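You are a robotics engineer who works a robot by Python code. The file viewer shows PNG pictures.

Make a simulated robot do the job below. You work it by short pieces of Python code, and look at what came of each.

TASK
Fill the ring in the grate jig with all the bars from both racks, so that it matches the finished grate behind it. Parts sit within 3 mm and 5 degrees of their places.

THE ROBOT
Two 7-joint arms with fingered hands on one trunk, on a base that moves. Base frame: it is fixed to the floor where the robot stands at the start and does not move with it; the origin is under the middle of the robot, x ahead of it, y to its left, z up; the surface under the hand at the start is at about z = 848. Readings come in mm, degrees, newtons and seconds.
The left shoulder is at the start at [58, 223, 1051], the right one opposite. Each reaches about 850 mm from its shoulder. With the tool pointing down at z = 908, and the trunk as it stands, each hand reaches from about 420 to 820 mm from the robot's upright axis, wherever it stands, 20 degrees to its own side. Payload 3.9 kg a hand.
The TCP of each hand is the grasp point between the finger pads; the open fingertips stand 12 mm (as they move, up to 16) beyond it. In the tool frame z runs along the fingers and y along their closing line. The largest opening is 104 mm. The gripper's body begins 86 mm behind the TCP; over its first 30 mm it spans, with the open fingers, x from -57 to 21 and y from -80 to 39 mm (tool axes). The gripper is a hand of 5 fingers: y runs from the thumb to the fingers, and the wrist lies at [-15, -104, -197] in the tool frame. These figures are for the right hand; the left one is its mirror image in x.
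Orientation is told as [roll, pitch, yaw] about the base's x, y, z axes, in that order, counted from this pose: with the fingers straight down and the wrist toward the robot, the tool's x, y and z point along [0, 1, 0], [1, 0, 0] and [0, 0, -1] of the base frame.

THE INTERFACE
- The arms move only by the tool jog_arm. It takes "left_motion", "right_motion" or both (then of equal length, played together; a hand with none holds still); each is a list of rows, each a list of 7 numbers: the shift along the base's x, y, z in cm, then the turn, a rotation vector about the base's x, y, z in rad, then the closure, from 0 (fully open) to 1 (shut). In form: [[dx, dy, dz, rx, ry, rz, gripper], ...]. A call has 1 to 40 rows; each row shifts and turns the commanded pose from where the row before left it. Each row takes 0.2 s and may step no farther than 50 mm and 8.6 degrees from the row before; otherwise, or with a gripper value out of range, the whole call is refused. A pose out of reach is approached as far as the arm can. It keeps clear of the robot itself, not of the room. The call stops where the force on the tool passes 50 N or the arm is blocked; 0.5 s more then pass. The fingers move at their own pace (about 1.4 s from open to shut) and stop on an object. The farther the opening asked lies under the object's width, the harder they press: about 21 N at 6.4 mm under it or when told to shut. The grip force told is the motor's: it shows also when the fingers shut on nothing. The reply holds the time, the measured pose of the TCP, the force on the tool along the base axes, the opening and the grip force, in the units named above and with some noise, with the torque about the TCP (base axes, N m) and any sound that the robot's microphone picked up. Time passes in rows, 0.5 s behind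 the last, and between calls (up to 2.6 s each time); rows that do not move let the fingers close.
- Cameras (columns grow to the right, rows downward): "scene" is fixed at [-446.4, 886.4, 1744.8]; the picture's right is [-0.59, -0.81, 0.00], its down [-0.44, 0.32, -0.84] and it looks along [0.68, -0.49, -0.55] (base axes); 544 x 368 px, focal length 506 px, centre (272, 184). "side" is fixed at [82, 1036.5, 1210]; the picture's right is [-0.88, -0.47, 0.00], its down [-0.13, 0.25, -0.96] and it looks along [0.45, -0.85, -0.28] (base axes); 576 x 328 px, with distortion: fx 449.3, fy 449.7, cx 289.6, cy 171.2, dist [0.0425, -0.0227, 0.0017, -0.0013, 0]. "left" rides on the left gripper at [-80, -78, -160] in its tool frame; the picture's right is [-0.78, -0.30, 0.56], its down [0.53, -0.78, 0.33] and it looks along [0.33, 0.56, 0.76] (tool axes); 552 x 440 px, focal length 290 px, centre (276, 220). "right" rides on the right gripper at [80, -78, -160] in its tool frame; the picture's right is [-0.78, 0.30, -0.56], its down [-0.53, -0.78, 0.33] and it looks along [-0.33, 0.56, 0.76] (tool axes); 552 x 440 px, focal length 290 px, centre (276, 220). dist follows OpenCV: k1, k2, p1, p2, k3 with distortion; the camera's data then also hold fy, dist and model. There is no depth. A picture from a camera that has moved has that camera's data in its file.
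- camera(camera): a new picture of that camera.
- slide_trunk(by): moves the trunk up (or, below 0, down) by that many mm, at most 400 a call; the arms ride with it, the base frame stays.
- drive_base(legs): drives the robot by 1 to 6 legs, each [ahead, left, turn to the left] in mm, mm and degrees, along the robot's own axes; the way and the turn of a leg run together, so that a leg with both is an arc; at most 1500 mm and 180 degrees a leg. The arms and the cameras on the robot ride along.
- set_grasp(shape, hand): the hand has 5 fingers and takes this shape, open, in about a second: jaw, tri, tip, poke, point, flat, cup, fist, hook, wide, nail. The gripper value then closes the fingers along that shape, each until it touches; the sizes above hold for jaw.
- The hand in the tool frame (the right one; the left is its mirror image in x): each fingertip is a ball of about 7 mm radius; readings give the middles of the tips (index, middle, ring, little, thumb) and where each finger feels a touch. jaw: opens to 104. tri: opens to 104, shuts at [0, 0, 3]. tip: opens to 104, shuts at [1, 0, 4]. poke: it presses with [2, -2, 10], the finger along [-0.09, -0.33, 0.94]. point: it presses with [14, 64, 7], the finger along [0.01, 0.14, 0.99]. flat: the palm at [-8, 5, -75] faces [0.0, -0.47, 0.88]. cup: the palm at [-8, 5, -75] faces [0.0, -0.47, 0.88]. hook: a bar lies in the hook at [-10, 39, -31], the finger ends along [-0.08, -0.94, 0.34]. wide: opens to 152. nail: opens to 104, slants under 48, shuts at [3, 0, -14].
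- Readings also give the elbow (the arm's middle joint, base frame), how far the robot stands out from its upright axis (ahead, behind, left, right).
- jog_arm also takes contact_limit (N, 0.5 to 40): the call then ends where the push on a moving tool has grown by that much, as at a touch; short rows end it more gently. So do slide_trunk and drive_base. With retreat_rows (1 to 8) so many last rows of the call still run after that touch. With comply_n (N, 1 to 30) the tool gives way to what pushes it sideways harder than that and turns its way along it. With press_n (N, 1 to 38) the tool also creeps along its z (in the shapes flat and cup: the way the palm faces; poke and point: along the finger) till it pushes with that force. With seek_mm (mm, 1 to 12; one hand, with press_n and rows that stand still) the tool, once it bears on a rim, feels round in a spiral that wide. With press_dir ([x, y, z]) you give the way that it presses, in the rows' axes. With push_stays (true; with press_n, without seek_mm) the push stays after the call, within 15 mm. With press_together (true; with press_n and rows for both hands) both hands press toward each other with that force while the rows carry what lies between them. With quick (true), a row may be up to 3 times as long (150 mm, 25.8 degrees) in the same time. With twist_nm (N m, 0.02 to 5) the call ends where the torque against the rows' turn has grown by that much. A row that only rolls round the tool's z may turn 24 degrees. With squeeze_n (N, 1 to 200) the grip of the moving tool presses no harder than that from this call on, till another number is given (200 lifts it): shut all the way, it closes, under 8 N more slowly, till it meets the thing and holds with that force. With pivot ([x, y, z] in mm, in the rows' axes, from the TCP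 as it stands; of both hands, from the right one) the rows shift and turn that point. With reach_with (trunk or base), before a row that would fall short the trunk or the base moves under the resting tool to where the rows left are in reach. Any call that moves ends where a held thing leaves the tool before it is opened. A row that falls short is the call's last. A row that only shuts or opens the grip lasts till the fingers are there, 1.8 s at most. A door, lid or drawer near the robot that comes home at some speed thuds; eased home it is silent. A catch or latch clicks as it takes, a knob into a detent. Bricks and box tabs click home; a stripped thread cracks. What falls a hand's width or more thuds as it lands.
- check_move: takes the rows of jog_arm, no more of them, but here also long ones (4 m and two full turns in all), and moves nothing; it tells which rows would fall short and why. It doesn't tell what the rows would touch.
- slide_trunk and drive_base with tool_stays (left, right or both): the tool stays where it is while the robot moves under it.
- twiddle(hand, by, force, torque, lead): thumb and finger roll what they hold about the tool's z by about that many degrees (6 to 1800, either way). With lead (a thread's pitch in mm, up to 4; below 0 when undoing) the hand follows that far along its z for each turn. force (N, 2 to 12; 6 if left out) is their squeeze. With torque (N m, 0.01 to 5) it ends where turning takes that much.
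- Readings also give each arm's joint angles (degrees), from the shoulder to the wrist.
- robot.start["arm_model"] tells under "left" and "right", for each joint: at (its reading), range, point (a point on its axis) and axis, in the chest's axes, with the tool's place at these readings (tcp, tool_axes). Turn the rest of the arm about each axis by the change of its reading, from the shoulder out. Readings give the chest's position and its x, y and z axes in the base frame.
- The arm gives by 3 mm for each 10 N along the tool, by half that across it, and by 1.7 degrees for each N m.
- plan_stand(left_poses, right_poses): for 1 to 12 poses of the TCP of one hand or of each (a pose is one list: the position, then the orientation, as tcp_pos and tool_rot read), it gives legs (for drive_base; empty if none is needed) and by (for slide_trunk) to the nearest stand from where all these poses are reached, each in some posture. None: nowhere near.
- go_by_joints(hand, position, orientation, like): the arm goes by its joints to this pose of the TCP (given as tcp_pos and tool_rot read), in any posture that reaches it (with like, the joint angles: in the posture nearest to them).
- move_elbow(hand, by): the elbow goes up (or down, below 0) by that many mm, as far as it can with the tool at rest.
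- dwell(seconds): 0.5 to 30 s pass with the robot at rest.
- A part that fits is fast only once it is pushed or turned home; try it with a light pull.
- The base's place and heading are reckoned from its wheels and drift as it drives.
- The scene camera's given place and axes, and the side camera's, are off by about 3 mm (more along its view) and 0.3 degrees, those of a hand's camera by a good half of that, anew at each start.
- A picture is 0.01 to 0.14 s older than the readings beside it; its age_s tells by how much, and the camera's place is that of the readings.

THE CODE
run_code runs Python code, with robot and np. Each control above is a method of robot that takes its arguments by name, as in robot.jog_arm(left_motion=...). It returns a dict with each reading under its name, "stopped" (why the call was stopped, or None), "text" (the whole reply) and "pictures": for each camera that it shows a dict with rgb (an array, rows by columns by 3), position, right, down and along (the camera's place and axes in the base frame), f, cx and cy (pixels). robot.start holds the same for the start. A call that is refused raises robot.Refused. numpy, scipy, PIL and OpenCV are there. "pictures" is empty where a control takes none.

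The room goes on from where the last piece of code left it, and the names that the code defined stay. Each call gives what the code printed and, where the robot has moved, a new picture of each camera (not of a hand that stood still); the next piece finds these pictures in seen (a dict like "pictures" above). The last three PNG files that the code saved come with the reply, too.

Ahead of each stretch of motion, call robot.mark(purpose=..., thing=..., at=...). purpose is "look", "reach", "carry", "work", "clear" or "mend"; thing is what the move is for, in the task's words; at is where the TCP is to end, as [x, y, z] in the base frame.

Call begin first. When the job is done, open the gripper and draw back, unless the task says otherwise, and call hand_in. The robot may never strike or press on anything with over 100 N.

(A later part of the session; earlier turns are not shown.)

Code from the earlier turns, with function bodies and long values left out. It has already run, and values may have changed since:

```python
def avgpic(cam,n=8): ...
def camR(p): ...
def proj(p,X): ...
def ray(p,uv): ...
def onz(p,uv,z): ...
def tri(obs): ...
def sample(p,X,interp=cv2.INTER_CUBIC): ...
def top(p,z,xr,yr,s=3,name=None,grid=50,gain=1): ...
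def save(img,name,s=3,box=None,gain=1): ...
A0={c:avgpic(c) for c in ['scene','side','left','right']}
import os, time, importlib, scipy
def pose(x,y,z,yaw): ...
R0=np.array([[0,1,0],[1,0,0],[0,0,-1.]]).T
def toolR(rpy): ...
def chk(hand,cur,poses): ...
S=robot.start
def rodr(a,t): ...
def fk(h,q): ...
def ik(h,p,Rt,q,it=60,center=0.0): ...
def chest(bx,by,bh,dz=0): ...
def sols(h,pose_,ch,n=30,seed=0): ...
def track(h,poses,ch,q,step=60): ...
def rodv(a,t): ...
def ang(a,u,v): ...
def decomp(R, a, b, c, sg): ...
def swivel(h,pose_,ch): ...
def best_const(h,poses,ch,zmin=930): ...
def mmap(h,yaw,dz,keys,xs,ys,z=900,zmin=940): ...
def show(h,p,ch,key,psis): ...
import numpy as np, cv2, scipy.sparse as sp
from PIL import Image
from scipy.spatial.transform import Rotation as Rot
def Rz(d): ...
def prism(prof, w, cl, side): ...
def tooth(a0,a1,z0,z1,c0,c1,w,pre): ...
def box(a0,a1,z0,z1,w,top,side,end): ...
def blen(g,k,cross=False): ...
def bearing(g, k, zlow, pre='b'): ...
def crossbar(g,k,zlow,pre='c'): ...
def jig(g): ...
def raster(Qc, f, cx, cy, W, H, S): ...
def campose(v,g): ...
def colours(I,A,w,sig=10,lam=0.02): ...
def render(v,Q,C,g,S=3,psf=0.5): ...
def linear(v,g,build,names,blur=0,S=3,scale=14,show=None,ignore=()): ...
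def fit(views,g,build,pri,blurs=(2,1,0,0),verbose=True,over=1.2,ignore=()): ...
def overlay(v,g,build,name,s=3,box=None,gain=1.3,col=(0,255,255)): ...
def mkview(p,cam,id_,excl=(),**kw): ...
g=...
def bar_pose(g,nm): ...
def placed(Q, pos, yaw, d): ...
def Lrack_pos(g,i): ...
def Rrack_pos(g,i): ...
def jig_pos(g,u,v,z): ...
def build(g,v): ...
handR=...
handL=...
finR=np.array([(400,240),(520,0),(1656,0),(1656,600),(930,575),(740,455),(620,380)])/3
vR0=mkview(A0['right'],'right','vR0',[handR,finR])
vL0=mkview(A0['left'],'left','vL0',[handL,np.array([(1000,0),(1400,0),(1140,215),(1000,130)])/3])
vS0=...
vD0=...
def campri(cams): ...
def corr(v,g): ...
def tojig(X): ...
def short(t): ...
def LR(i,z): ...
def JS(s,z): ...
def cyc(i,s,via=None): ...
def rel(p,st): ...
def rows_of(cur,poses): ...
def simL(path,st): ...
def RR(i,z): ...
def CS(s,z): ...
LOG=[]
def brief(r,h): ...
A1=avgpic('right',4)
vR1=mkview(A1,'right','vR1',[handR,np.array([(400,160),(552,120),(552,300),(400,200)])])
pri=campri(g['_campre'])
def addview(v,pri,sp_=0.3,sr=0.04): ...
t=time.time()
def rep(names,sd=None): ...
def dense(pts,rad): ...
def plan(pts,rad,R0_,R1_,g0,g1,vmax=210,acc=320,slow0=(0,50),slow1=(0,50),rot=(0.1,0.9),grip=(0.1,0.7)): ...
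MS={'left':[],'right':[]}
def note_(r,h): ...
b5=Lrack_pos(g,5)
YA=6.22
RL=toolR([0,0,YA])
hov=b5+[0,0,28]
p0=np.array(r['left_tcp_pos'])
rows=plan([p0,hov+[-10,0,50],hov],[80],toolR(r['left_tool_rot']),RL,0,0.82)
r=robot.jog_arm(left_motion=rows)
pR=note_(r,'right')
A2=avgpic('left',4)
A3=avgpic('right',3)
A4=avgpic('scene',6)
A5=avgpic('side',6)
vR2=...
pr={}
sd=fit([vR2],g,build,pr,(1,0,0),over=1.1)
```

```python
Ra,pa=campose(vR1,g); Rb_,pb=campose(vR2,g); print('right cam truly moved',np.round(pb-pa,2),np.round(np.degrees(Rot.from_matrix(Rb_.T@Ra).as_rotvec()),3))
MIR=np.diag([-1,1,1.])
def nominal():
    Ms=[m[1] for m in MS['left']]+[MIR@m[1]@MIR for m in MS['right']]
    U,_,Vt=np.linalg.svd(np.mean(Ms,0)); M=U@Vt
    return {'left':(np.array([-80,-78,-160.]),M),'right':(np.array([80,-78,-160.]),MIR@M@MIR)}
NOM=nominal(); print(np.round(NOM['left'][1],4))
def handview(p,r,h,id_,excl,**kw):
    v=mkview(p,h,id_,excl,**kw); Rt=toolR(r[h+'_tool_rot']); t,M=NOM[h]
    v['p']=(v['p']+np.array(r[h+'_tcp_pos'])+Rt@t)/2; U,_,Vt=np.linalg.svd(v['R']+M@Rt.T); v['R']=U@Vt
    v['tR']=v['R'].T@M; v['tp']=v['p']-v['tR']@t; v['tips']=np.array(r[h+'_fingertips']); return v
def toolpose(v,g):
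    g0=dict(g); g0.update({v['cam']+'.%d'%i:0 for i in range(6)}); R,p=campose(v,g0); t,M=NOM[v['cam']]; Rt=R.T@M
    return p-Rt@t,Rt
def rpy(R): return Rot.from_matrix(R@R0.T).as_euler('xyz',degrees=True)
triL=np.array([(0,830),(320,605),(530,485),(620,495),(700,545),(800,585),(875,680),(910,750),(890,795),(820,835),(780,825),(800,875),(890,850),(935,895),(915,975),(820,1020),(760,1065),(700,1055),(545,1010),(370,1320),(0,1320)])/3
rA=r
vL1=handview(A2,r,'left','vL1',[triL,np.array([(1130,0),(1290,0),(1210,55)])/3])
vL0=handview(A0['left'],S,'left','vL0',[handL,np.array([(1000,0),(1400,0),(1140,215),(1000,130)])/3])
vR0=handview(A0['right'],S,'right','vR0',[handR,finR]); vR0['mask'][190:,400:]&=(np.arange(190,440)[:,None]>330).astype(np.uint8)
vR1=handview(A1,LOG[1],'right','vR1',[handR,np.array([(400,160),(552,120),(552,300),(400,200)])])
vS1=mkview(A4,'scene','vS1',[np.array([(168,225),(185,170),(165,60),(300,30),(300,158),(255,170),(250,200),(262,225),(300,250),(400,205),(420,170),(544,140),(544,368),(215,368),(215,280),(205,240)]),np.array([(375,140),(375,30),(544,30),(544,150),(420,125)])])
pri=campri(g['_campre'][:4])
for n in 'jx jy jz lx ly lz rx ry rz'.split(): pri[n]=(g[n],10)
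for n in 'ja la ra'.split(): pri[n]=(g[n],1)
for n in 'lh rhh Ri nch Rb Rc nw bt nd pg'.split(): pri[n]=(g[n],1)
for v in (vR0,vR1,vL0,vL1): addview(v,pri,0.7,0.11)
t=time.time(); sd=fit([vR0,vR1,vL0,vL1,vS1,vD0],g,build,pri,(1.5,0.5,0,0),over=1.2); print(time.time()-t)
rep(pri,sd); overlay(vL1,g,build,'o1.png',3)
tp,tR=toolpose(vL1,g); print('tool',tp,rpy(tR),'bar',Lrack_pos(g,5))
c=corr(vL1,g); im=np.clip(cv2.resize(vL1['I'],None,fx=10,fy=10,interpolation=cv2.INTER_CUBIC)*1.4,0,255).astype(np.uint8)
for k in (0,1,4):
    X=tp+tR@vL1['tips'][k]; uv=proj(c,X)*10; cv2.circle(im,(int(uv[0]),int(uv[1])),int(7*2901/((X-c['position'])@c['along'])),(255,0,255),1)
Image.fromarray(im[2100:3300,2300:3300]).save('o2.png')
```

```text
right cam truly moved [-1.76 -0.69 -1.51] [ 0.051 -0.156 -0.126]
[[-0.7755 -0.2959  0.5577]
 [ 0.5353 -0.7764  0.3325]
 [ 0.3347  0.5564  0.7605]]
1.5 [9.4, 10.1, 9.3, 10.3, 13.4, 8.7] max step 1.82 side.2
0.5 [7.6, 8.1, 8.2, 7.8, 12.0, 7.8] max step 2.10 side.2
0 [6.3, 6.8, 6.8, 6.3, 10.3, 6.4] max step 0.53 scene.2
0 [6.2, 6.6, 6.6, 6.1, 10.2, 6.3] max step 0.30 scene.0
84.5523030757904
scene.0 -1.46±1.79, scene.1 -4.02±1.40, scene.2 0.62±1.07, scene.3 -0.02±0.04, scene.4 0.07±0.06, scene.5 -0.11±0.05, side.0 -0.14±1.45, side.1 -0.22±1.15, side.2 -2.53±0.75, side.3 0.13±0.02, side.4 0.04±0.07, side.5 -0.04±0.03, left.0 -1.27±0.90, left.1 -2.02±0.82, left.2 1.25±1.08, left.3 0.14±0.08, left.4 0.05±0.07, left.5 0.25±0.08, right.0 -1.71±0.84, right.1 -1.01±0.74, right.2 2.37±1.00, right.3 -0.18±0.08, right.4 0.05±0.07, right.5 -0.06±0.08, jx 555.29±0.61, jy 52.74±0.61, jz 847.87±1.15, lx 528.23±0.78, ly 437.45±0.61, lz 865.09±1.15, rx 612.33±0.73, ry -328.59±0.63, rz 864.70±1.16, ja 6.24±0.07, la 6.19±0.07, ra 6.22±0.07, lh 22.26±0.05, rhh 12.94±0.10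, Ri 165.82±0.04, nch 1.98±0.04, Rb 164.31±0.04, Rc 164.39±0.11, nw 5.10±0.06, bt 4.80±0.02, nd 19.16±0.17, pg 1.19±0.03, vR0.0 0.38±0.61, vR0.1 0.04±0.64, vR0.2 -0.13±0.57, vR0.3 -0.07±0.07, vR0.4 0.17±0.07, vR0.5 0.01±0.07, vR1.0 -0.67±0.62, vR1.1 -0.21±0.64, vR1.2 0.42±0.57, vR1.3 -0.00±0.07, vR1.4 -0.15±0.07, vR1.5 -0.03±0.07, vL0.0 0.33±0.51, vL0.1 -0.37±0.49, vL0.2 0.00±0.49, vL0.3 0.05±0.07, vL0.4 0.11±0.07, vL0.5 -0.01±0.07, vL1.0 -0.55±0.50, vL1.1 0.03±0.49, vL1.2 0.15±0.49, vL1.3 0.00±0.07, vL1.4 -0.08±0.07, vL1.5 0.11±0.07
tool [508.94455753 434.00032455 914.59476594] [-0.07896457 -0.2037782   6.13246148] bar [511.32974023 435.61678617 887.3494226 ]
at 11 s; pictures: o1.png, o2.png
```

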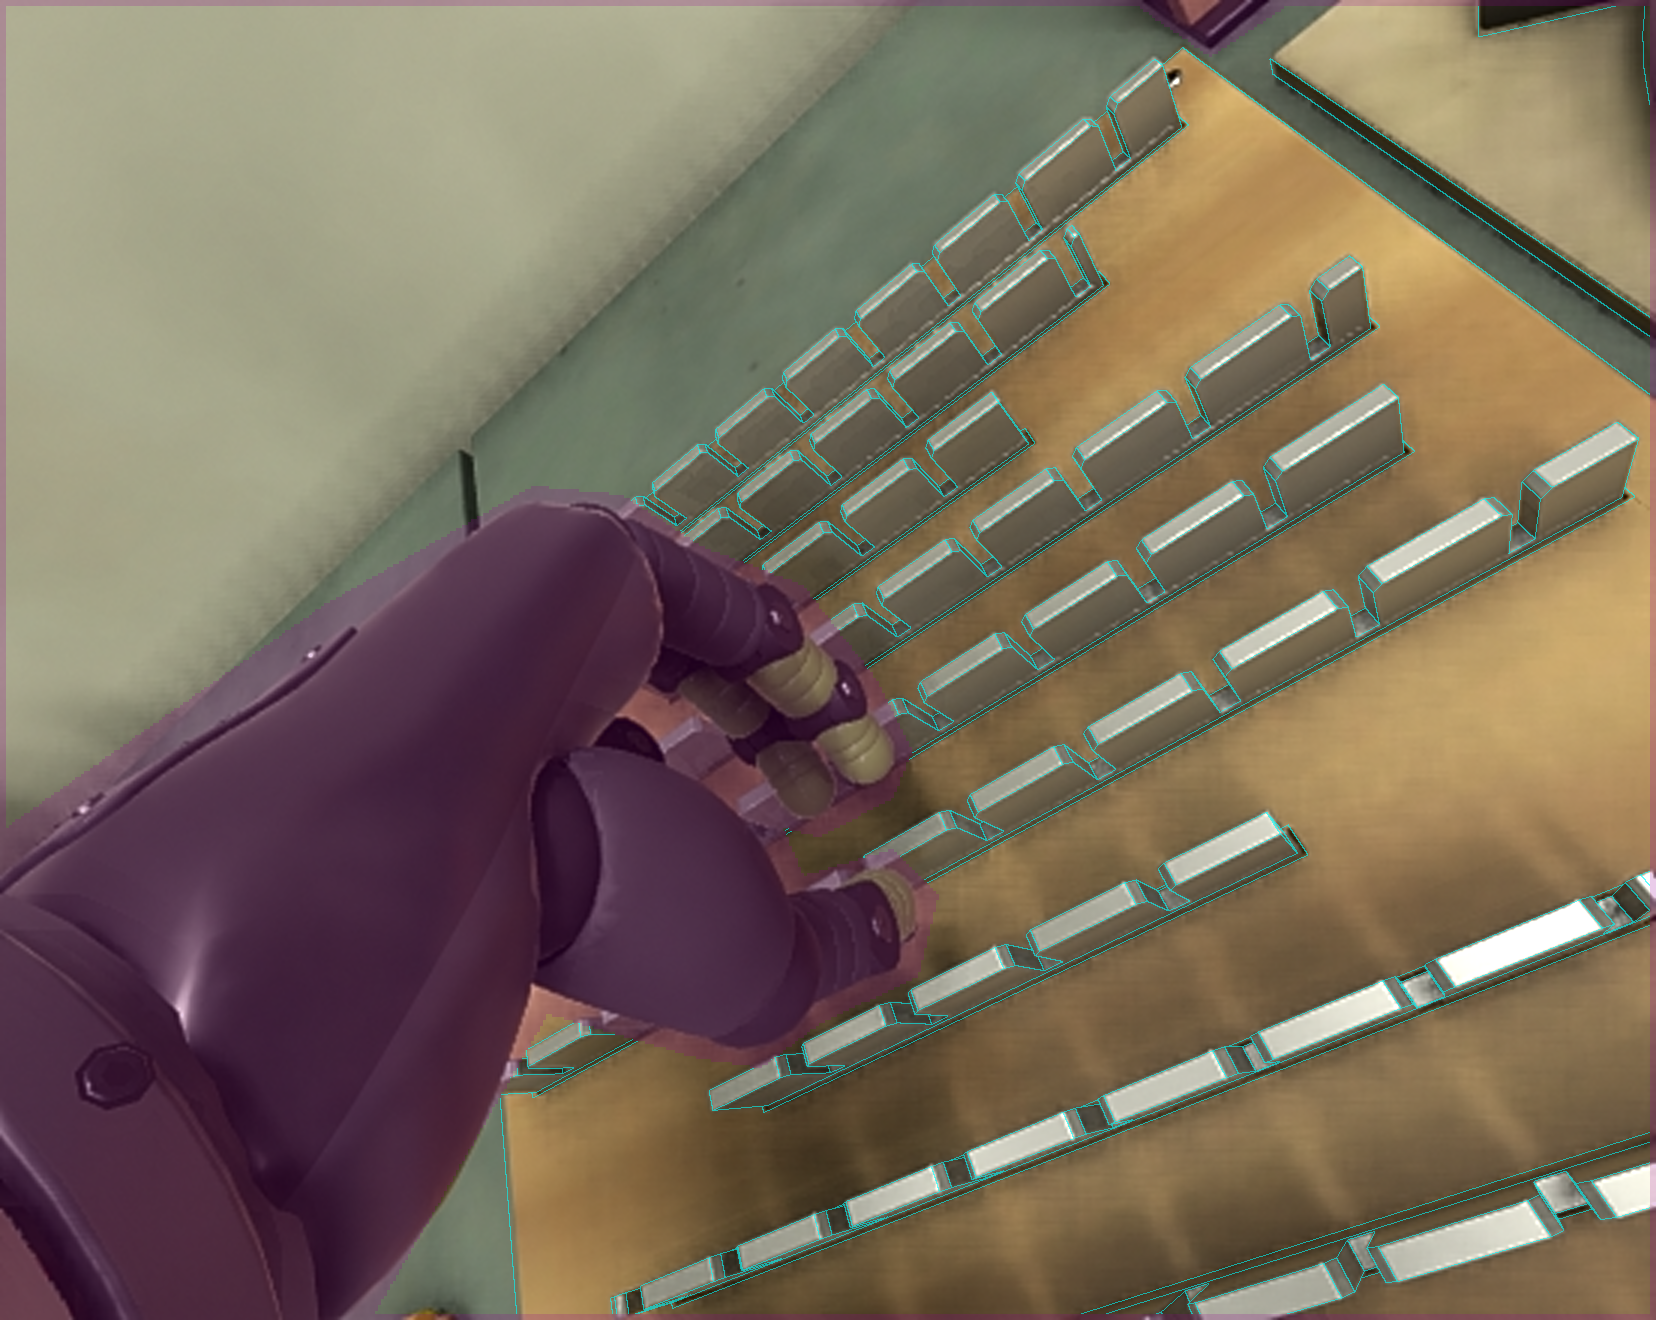

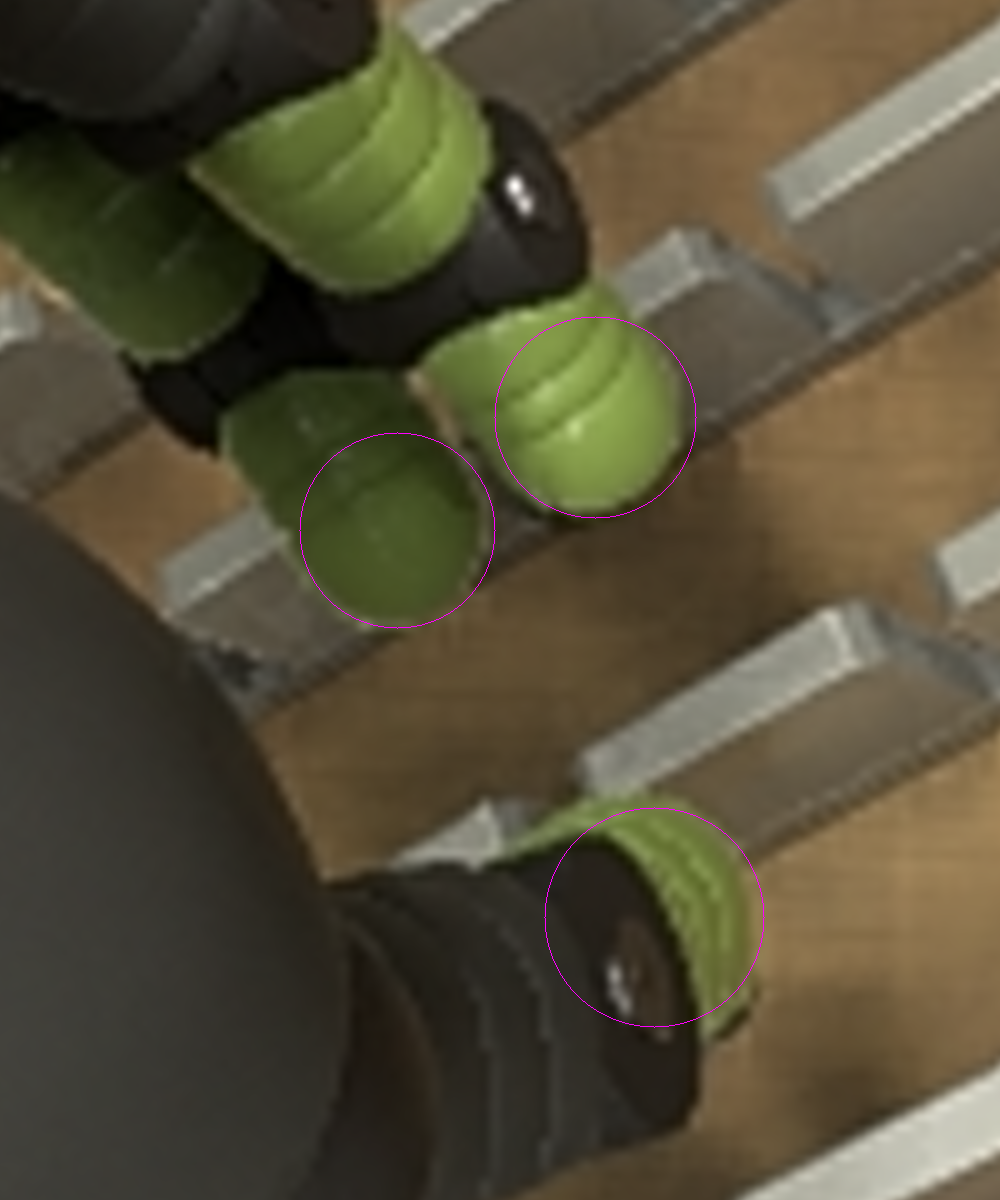

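```python
g.update(nch=2,nw=5,bt=5,nd=19.5,pg=1.0)
YA=6.21; RL=toolR([0,0,YA])
tg=Lrack_pos(g,5)+[0,0,-3]-RL@np.array([0.4,0,0])
rows=plan([tp,tg+[0,0,18],tg],[10],tR,RL,0.86,0.86,vmax=60,rot=(0,0.5))
robot.mark(purpose='reach',thing='long notched bar in the left rack',at=tg.tolist())
r=robot.jog_arm(left_motion=rows,contact_limit=8); LOG.append(r); print(tg,brief(r,'left'),r['left_fingertips']); note_(r,'left')
if not r['stopped']:
    r=robot.jog_arm(left_motion=[[0,0,0,0,0,0,1]]); LOG.append(r); print(r['text']); note_(r,'left')
```

```text
[511.37300937 435.21913333 884.3494226 ] left t=12.6 stop=None pos=[511.7, 435.7, 888.5] rot=[0.4, 0.0, 6.0] F=[-1.0, 0.0, 4.3] T=[0.08, -0.14, -0.04] gap=14.5 grip=0.1 q=[38, 68, -33, 98, 55, -64, 29] [[-7.7, 15.0, 4.7], [9.1, 13.9, 3.9], [24.8, -7.2, -55.6], [36.4, -7.5, -61.2], [-0.1, -14.5, 3.1]]
time: 13.7
left_tcp_pos: [512.0, 435.0, 885.7]
left_tool_rot: [0.4, 0.3, 6.1]
left_contact_force: [-0.2, -0.3, -0.2]
left_mean force: [0.06, 0.04, 1.14]
left_torque: [-0.02, -0.04, 0.09]
left_finger_gap: 0.6
left_grip_force: 21.3
left_shape: tri
left_fingertips: [[-10.3, 6.8, 4.3], [8.6, 7.3, 2.5], [25.2, -7.3, -57.7], [37.4, -8.5, -62.4], [-0.4, -8.2, 3.2]]
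left_touch: [[-10.5, 2.1, 4.1], [9.4, 1.9, 2.7], -, -, [0.2, -2.8, 3.1]]
left_joint angles: [38.3, 67.6, -33.5, 97.9, 55.2, -63.5, 28.9]
left_elbow: [118.1, 522.7, 1057.1]
right_tcp_pos: [481.8, -289.6, 1018.6]
right_tool_rot: [0.1, 0.1, 96.1]
right_contact_force: [-0.3, -0.3, -1.2]
right_mean force: [-0.12, 0.01, 0.06]
right_torque: [0.03, -0.01, -0.01]
right_finger_gap: 103.7
right_grip_force: 0.1
right_shape: jaw
right_fingertips: [[6.1, 58.8, 2.6], [-10.7, 59.1, 3.7], [-28.1, 59.2, -0.4], [-43.0, 56.6, -19.7], [0.2, -59.0, 2.2]]
right_joint angles: [100.1, 56.7, -90.2, 78.5, -51.8, 85.7, 106.6]
right_elbow: [219.7, -486.7, 1182.4]
left joints allow a turn about the tool's z of: [120.0, -170.0]
trunk travel left (down, up): [-275.0, 116.0]
robot x, y, heading: [0.9, -1.2, -0.2]
stands out: [560.0, 382.0, 595.0, 548.0]
chest position: [-13.8, -0.2, 1158.7]
chest axes: [[0.9986, 0.0, -0.0524], [0.0, 1.0, -0.0005], [0.0524, 0.0005, 0.9986]]
at 14 s; pictures: scene, left, side
```

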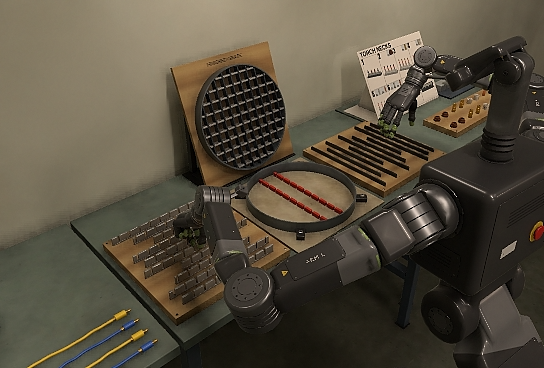

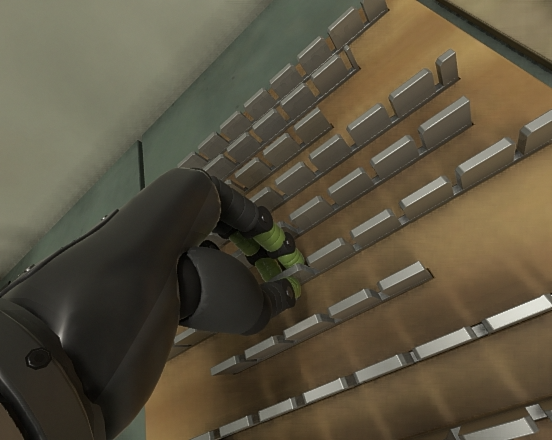

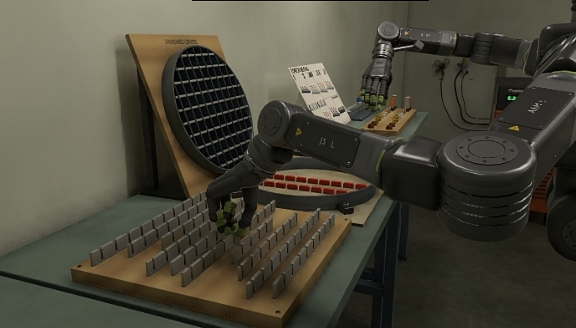

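```python
rG=r; A6=avgpic('left',3); A7=avgpic('side',6); A8=avgpic('scene',6)
triLc=np.array([(0,830),(320,605),(530,485),(620,495),(700,545),(820,610),(890,695),(930,790),(925,890),(890,950),(820,990),(760,1020),(700,1030),(545,1010),(370,1320),(0,1320)])/3
vL2=handview(A6,r,'left','vL2',[triLc],parts='L'); pr={}; addview(vL2,pr,1.5,0.3)
for a,s_ in zip('uvzarp',(1,1,1,0.5,3,0.5)): g['L5_'+a]=0.; pr['L5_'+a]=(0,s_)
t=time.time(); sd=fit([vL2],g,build,pr,(1,0,0,0),over=1.2); rep(pr,sd); print(time.time()-t)
tp,tR=toolpose(vL2,g); print('tool',tp,rpy(tR),'target',tg)
save(A6['rgb'],'z1.png',8,(190,180,350,350),gain=1.6); save(A7['rgb'],'z2.png',12,(190,160,280,260),gain=1.9); save(A8['rgb'],'z3.png',14,(160,190,230,260),gain=1.9)
```

```text
1 [9.6] max step 2.66 L5_r
0 [6.5] max step 0.86 L5_r
0 [6.4] max step 0.24 L5_r
0 [6.3] max step 0.05 L5_z
vL2.0 -0.46±0.08, vL2.1 0.98±0.07, vL2.2 0.57±0.03, vL2.3 -0.03±0.02, vL2.4 -0.09±0.02, vL2.5 0.12±0.01, L5_u -0.51±0.18, L5_v -0.11±0.07, L5_z 0.07±0.40, L5_a 0.04±0.08, L5_r -2.04±0.22, L5_p 0.01±0.17
7.53585147857666
tool [511.41831315 436.23655852 884.41750739] [0.21793333 0.30439772 6.16663585] target [511.37300937 435.21913333 884.3494226 ]
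at 14 s; pictures: z1.png, z2.png, z3.png
```

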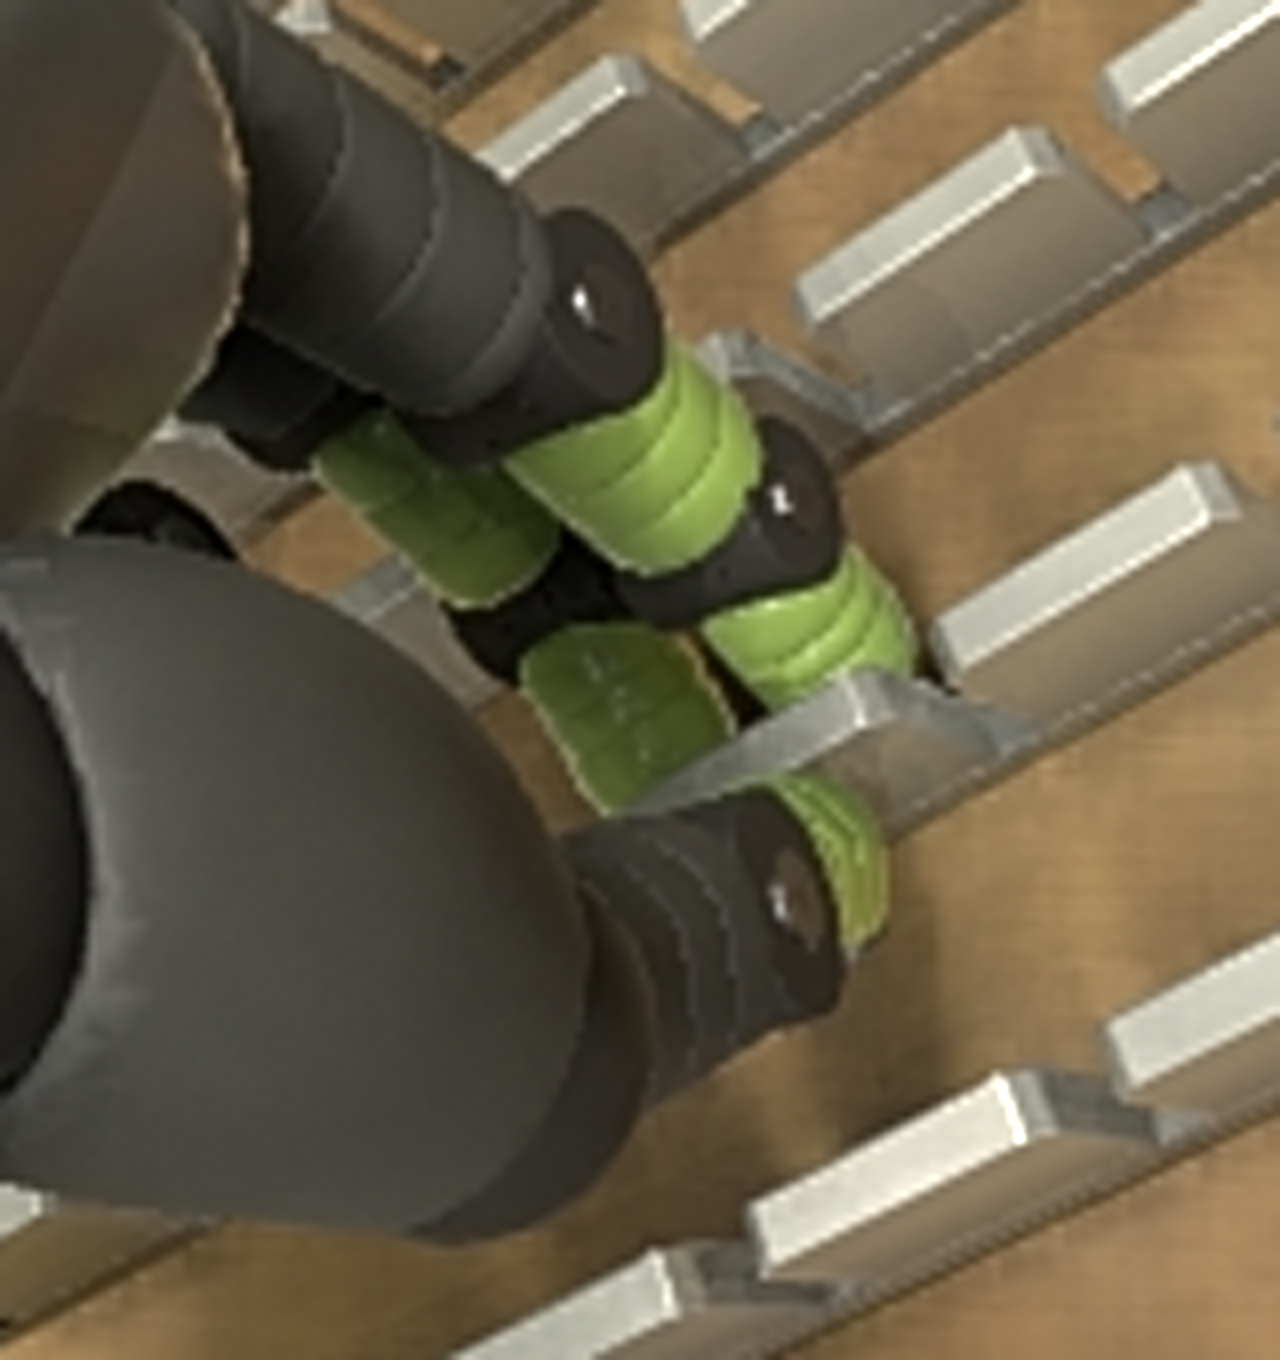

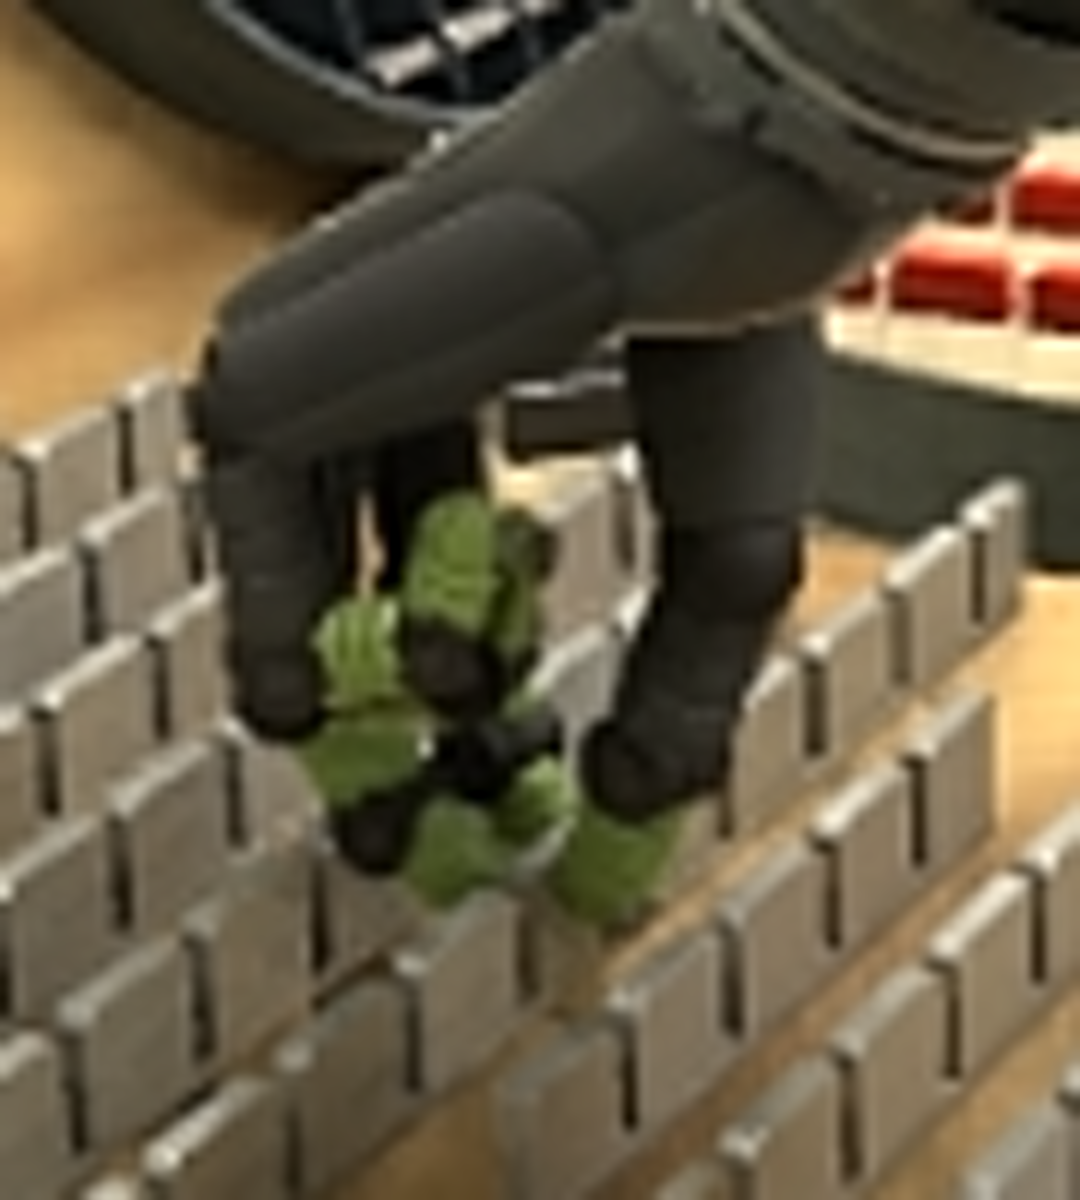

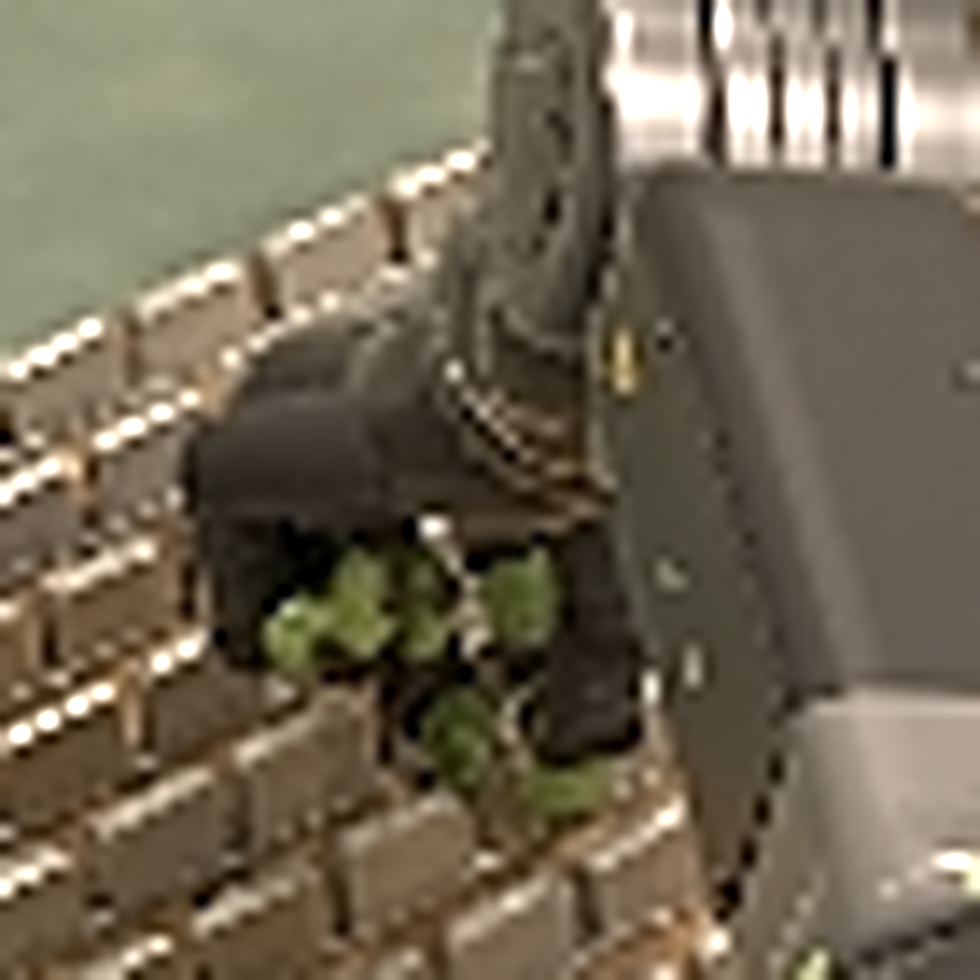

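```python
def slotB(s): return jig_pos(g,(4.5-s)*32,0,0)
g['bh']=32
hv=slotB(5)+[0,0,35.2+14+29]
rows=plan([tp,tp+[0,0,62],np.r_[hv[:2],tp[2]+62],hv],[(35,60),(60,20)],tR,RL,1,1,vmax=200,slow0=(14,45),rot=(0.2,0.8))
print(len(rows),short(robot.check_move(left_motion=rows)['text']))
robot.mark(purpose='carry',thing='long notched bar',at=(slotB(5)+[0,0,29]).tolist())
r=robot.jog_arm(left_motion=rows); LOG.append(r); print(hv); print(r['text']); note_(r,'left')
```

```text
19 every row is in reach
[539.38906372  51.00161215 926.07486645]
time: 18.6
left_tcp_pos: [541.5, 49.6, 926.6]
left_tool_rot: [0.0, -0.5, 6.3]
left_contact_force: [-0.9, 0.0, -3.3]
left_torque: [-0.01, 0.01, -0.01]
left_finger_gap: 0.0
left_grip_force: 20.8
left_shape: tri
left_fingertips: [[-11.1, 5.7, 3.6], [14.9, 5.9, 2.2], [25.0, -5.2, -64.5], [36.7, -5.5, -70.0], [-1.0, -8.1, 3.2]]
left_touch: [[-11.2, 1.8, 4.0], [12.7, 1.6, 2.9], -, -, [-1.1, -2.8, 3.4]]
left_joint angles: [62.2, 16.9, -56.3, 98.4, 25.6, -99.6, 61.3]
left_elbow: [300.7, 304.2, 1005.1]
right_tcp_pos: [480.9, -290.5, 1018.1]
right_tool_rot: [0.1, 0.0, 96.1]
right_contact_force: [-0.2, 0.6, 0.1]
right_torque: [-0.01, -0.03, 0.01]
right_finger_gap: 103.7
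right_grip_force: 0.1
right_shape: jaw
right_fingertips: [[6.1, 58.8, 2.6], [-10.7, 59.1, 3.7], [-28.1, 59.2, -0.4], [-43.0, 56.6, -19.7], [0.2, -59.0, 2.2]]
right_joint angles: [100.0, 56.9, -90.3, 78.9, -51.8, 85.5, 106.6]
right_elbow: [216.0, -485.9, 1181.3]
left joints allow a turn about the tool's z of: [160.0, -120.0]
trunk travel left (down, up): [-275.0, 116.0]
robot x, y, heading: [0.9, -1.2, -0.2]
stands out: [588.0, 380.0, 373.0, 551.0]
chest position: [-13.9, -2.3, 1160.5]
chest axes: [[0.9986, 0.0001, -0.0523], [0.0, 1.0, 0.0013], [0.0523, -0.0013, 0.9986]]
at 19 s; pictures: scene, left, side
```

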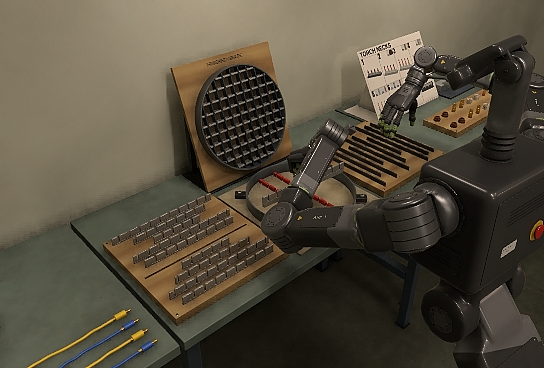

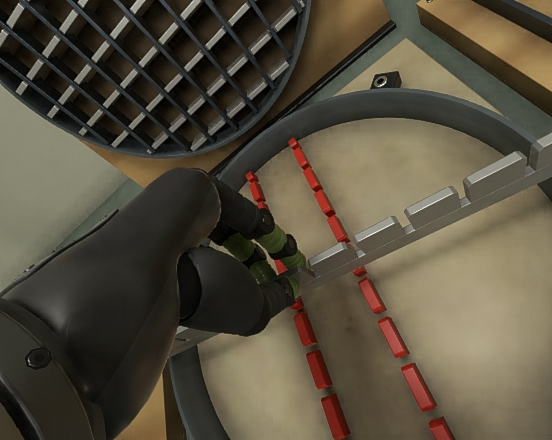

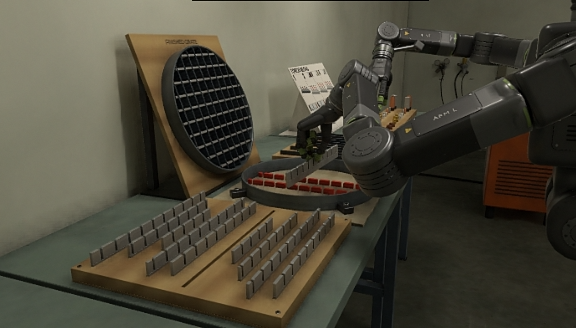

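```python
rH=r; A9=avgpic('left',3); A10=avgpic('side',5)
def finmask(v,g):
    # the finished grate and its stand, as a polygon in this view
    R,p=campose(v,g); m=np.zeros(v['mask'].shape,np.uint8)
    def clipproj(Pw):
        Pc=(np.array(Pw)-p)@R.T; out=[]
        for a,b in zip(Pc,np.roll(Pc,-1,0)):
            if a[2]>20: out.append(a)
            if (a[2]>20)!=(b[2]>20): out.append(a+(b-a)*(20-a[2])/(b[2]-a[2]))
        if len(out)<3: return
        out=np.array(out); uv=np.c_[v['cx']+v['f']*out[:,0]/out[:,2],v['cy']+v['f']*out[:,1]/out[:,2]]
        cv2.fillPoly(m,[np.round(uv).astype(np.int32)],1)
    clipproj([jig_pos(g,*q) for q in [(212,195,-6),(212,-195,-6),(365,-195,380),(365,195,380)]])
    a=np.linspace(0,2*np.pi,24,endpoint=False); clipproj([jig_pos(g,257.5+0.354*174*np.cos(t),174*np.sin(t),198+0.935*174*np.cos(t)) for t in a])
    v['mask']&=1-m
def newheld(nm,init=None):
    pr={}
    for a,s_,m_ in zip('uvzarp',(2,2,2,3,5,2),(0,0,3,0,0,0)): g[nm+'_'+a]=float(m_ if init is None else init.get(a,m_)); pr[nm+'_'+a]=(g[nm+'_'+a],s_)
    return pr
vL3=handview(A9,r,'left','vL3',[triLc],parts='JR',held=('H5','B',4)); finmask(vL3,g); pr=newheld('H5'); addview(vL3,pr,1.2,0.25)
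overlay(vL3,g,build,'o1.png',3); save(A9['rgb'],'z1.png',8,(190,180,380,350),gain=1.6)
```

```text
at 19 s; pictures: o1.png, z1.png
```

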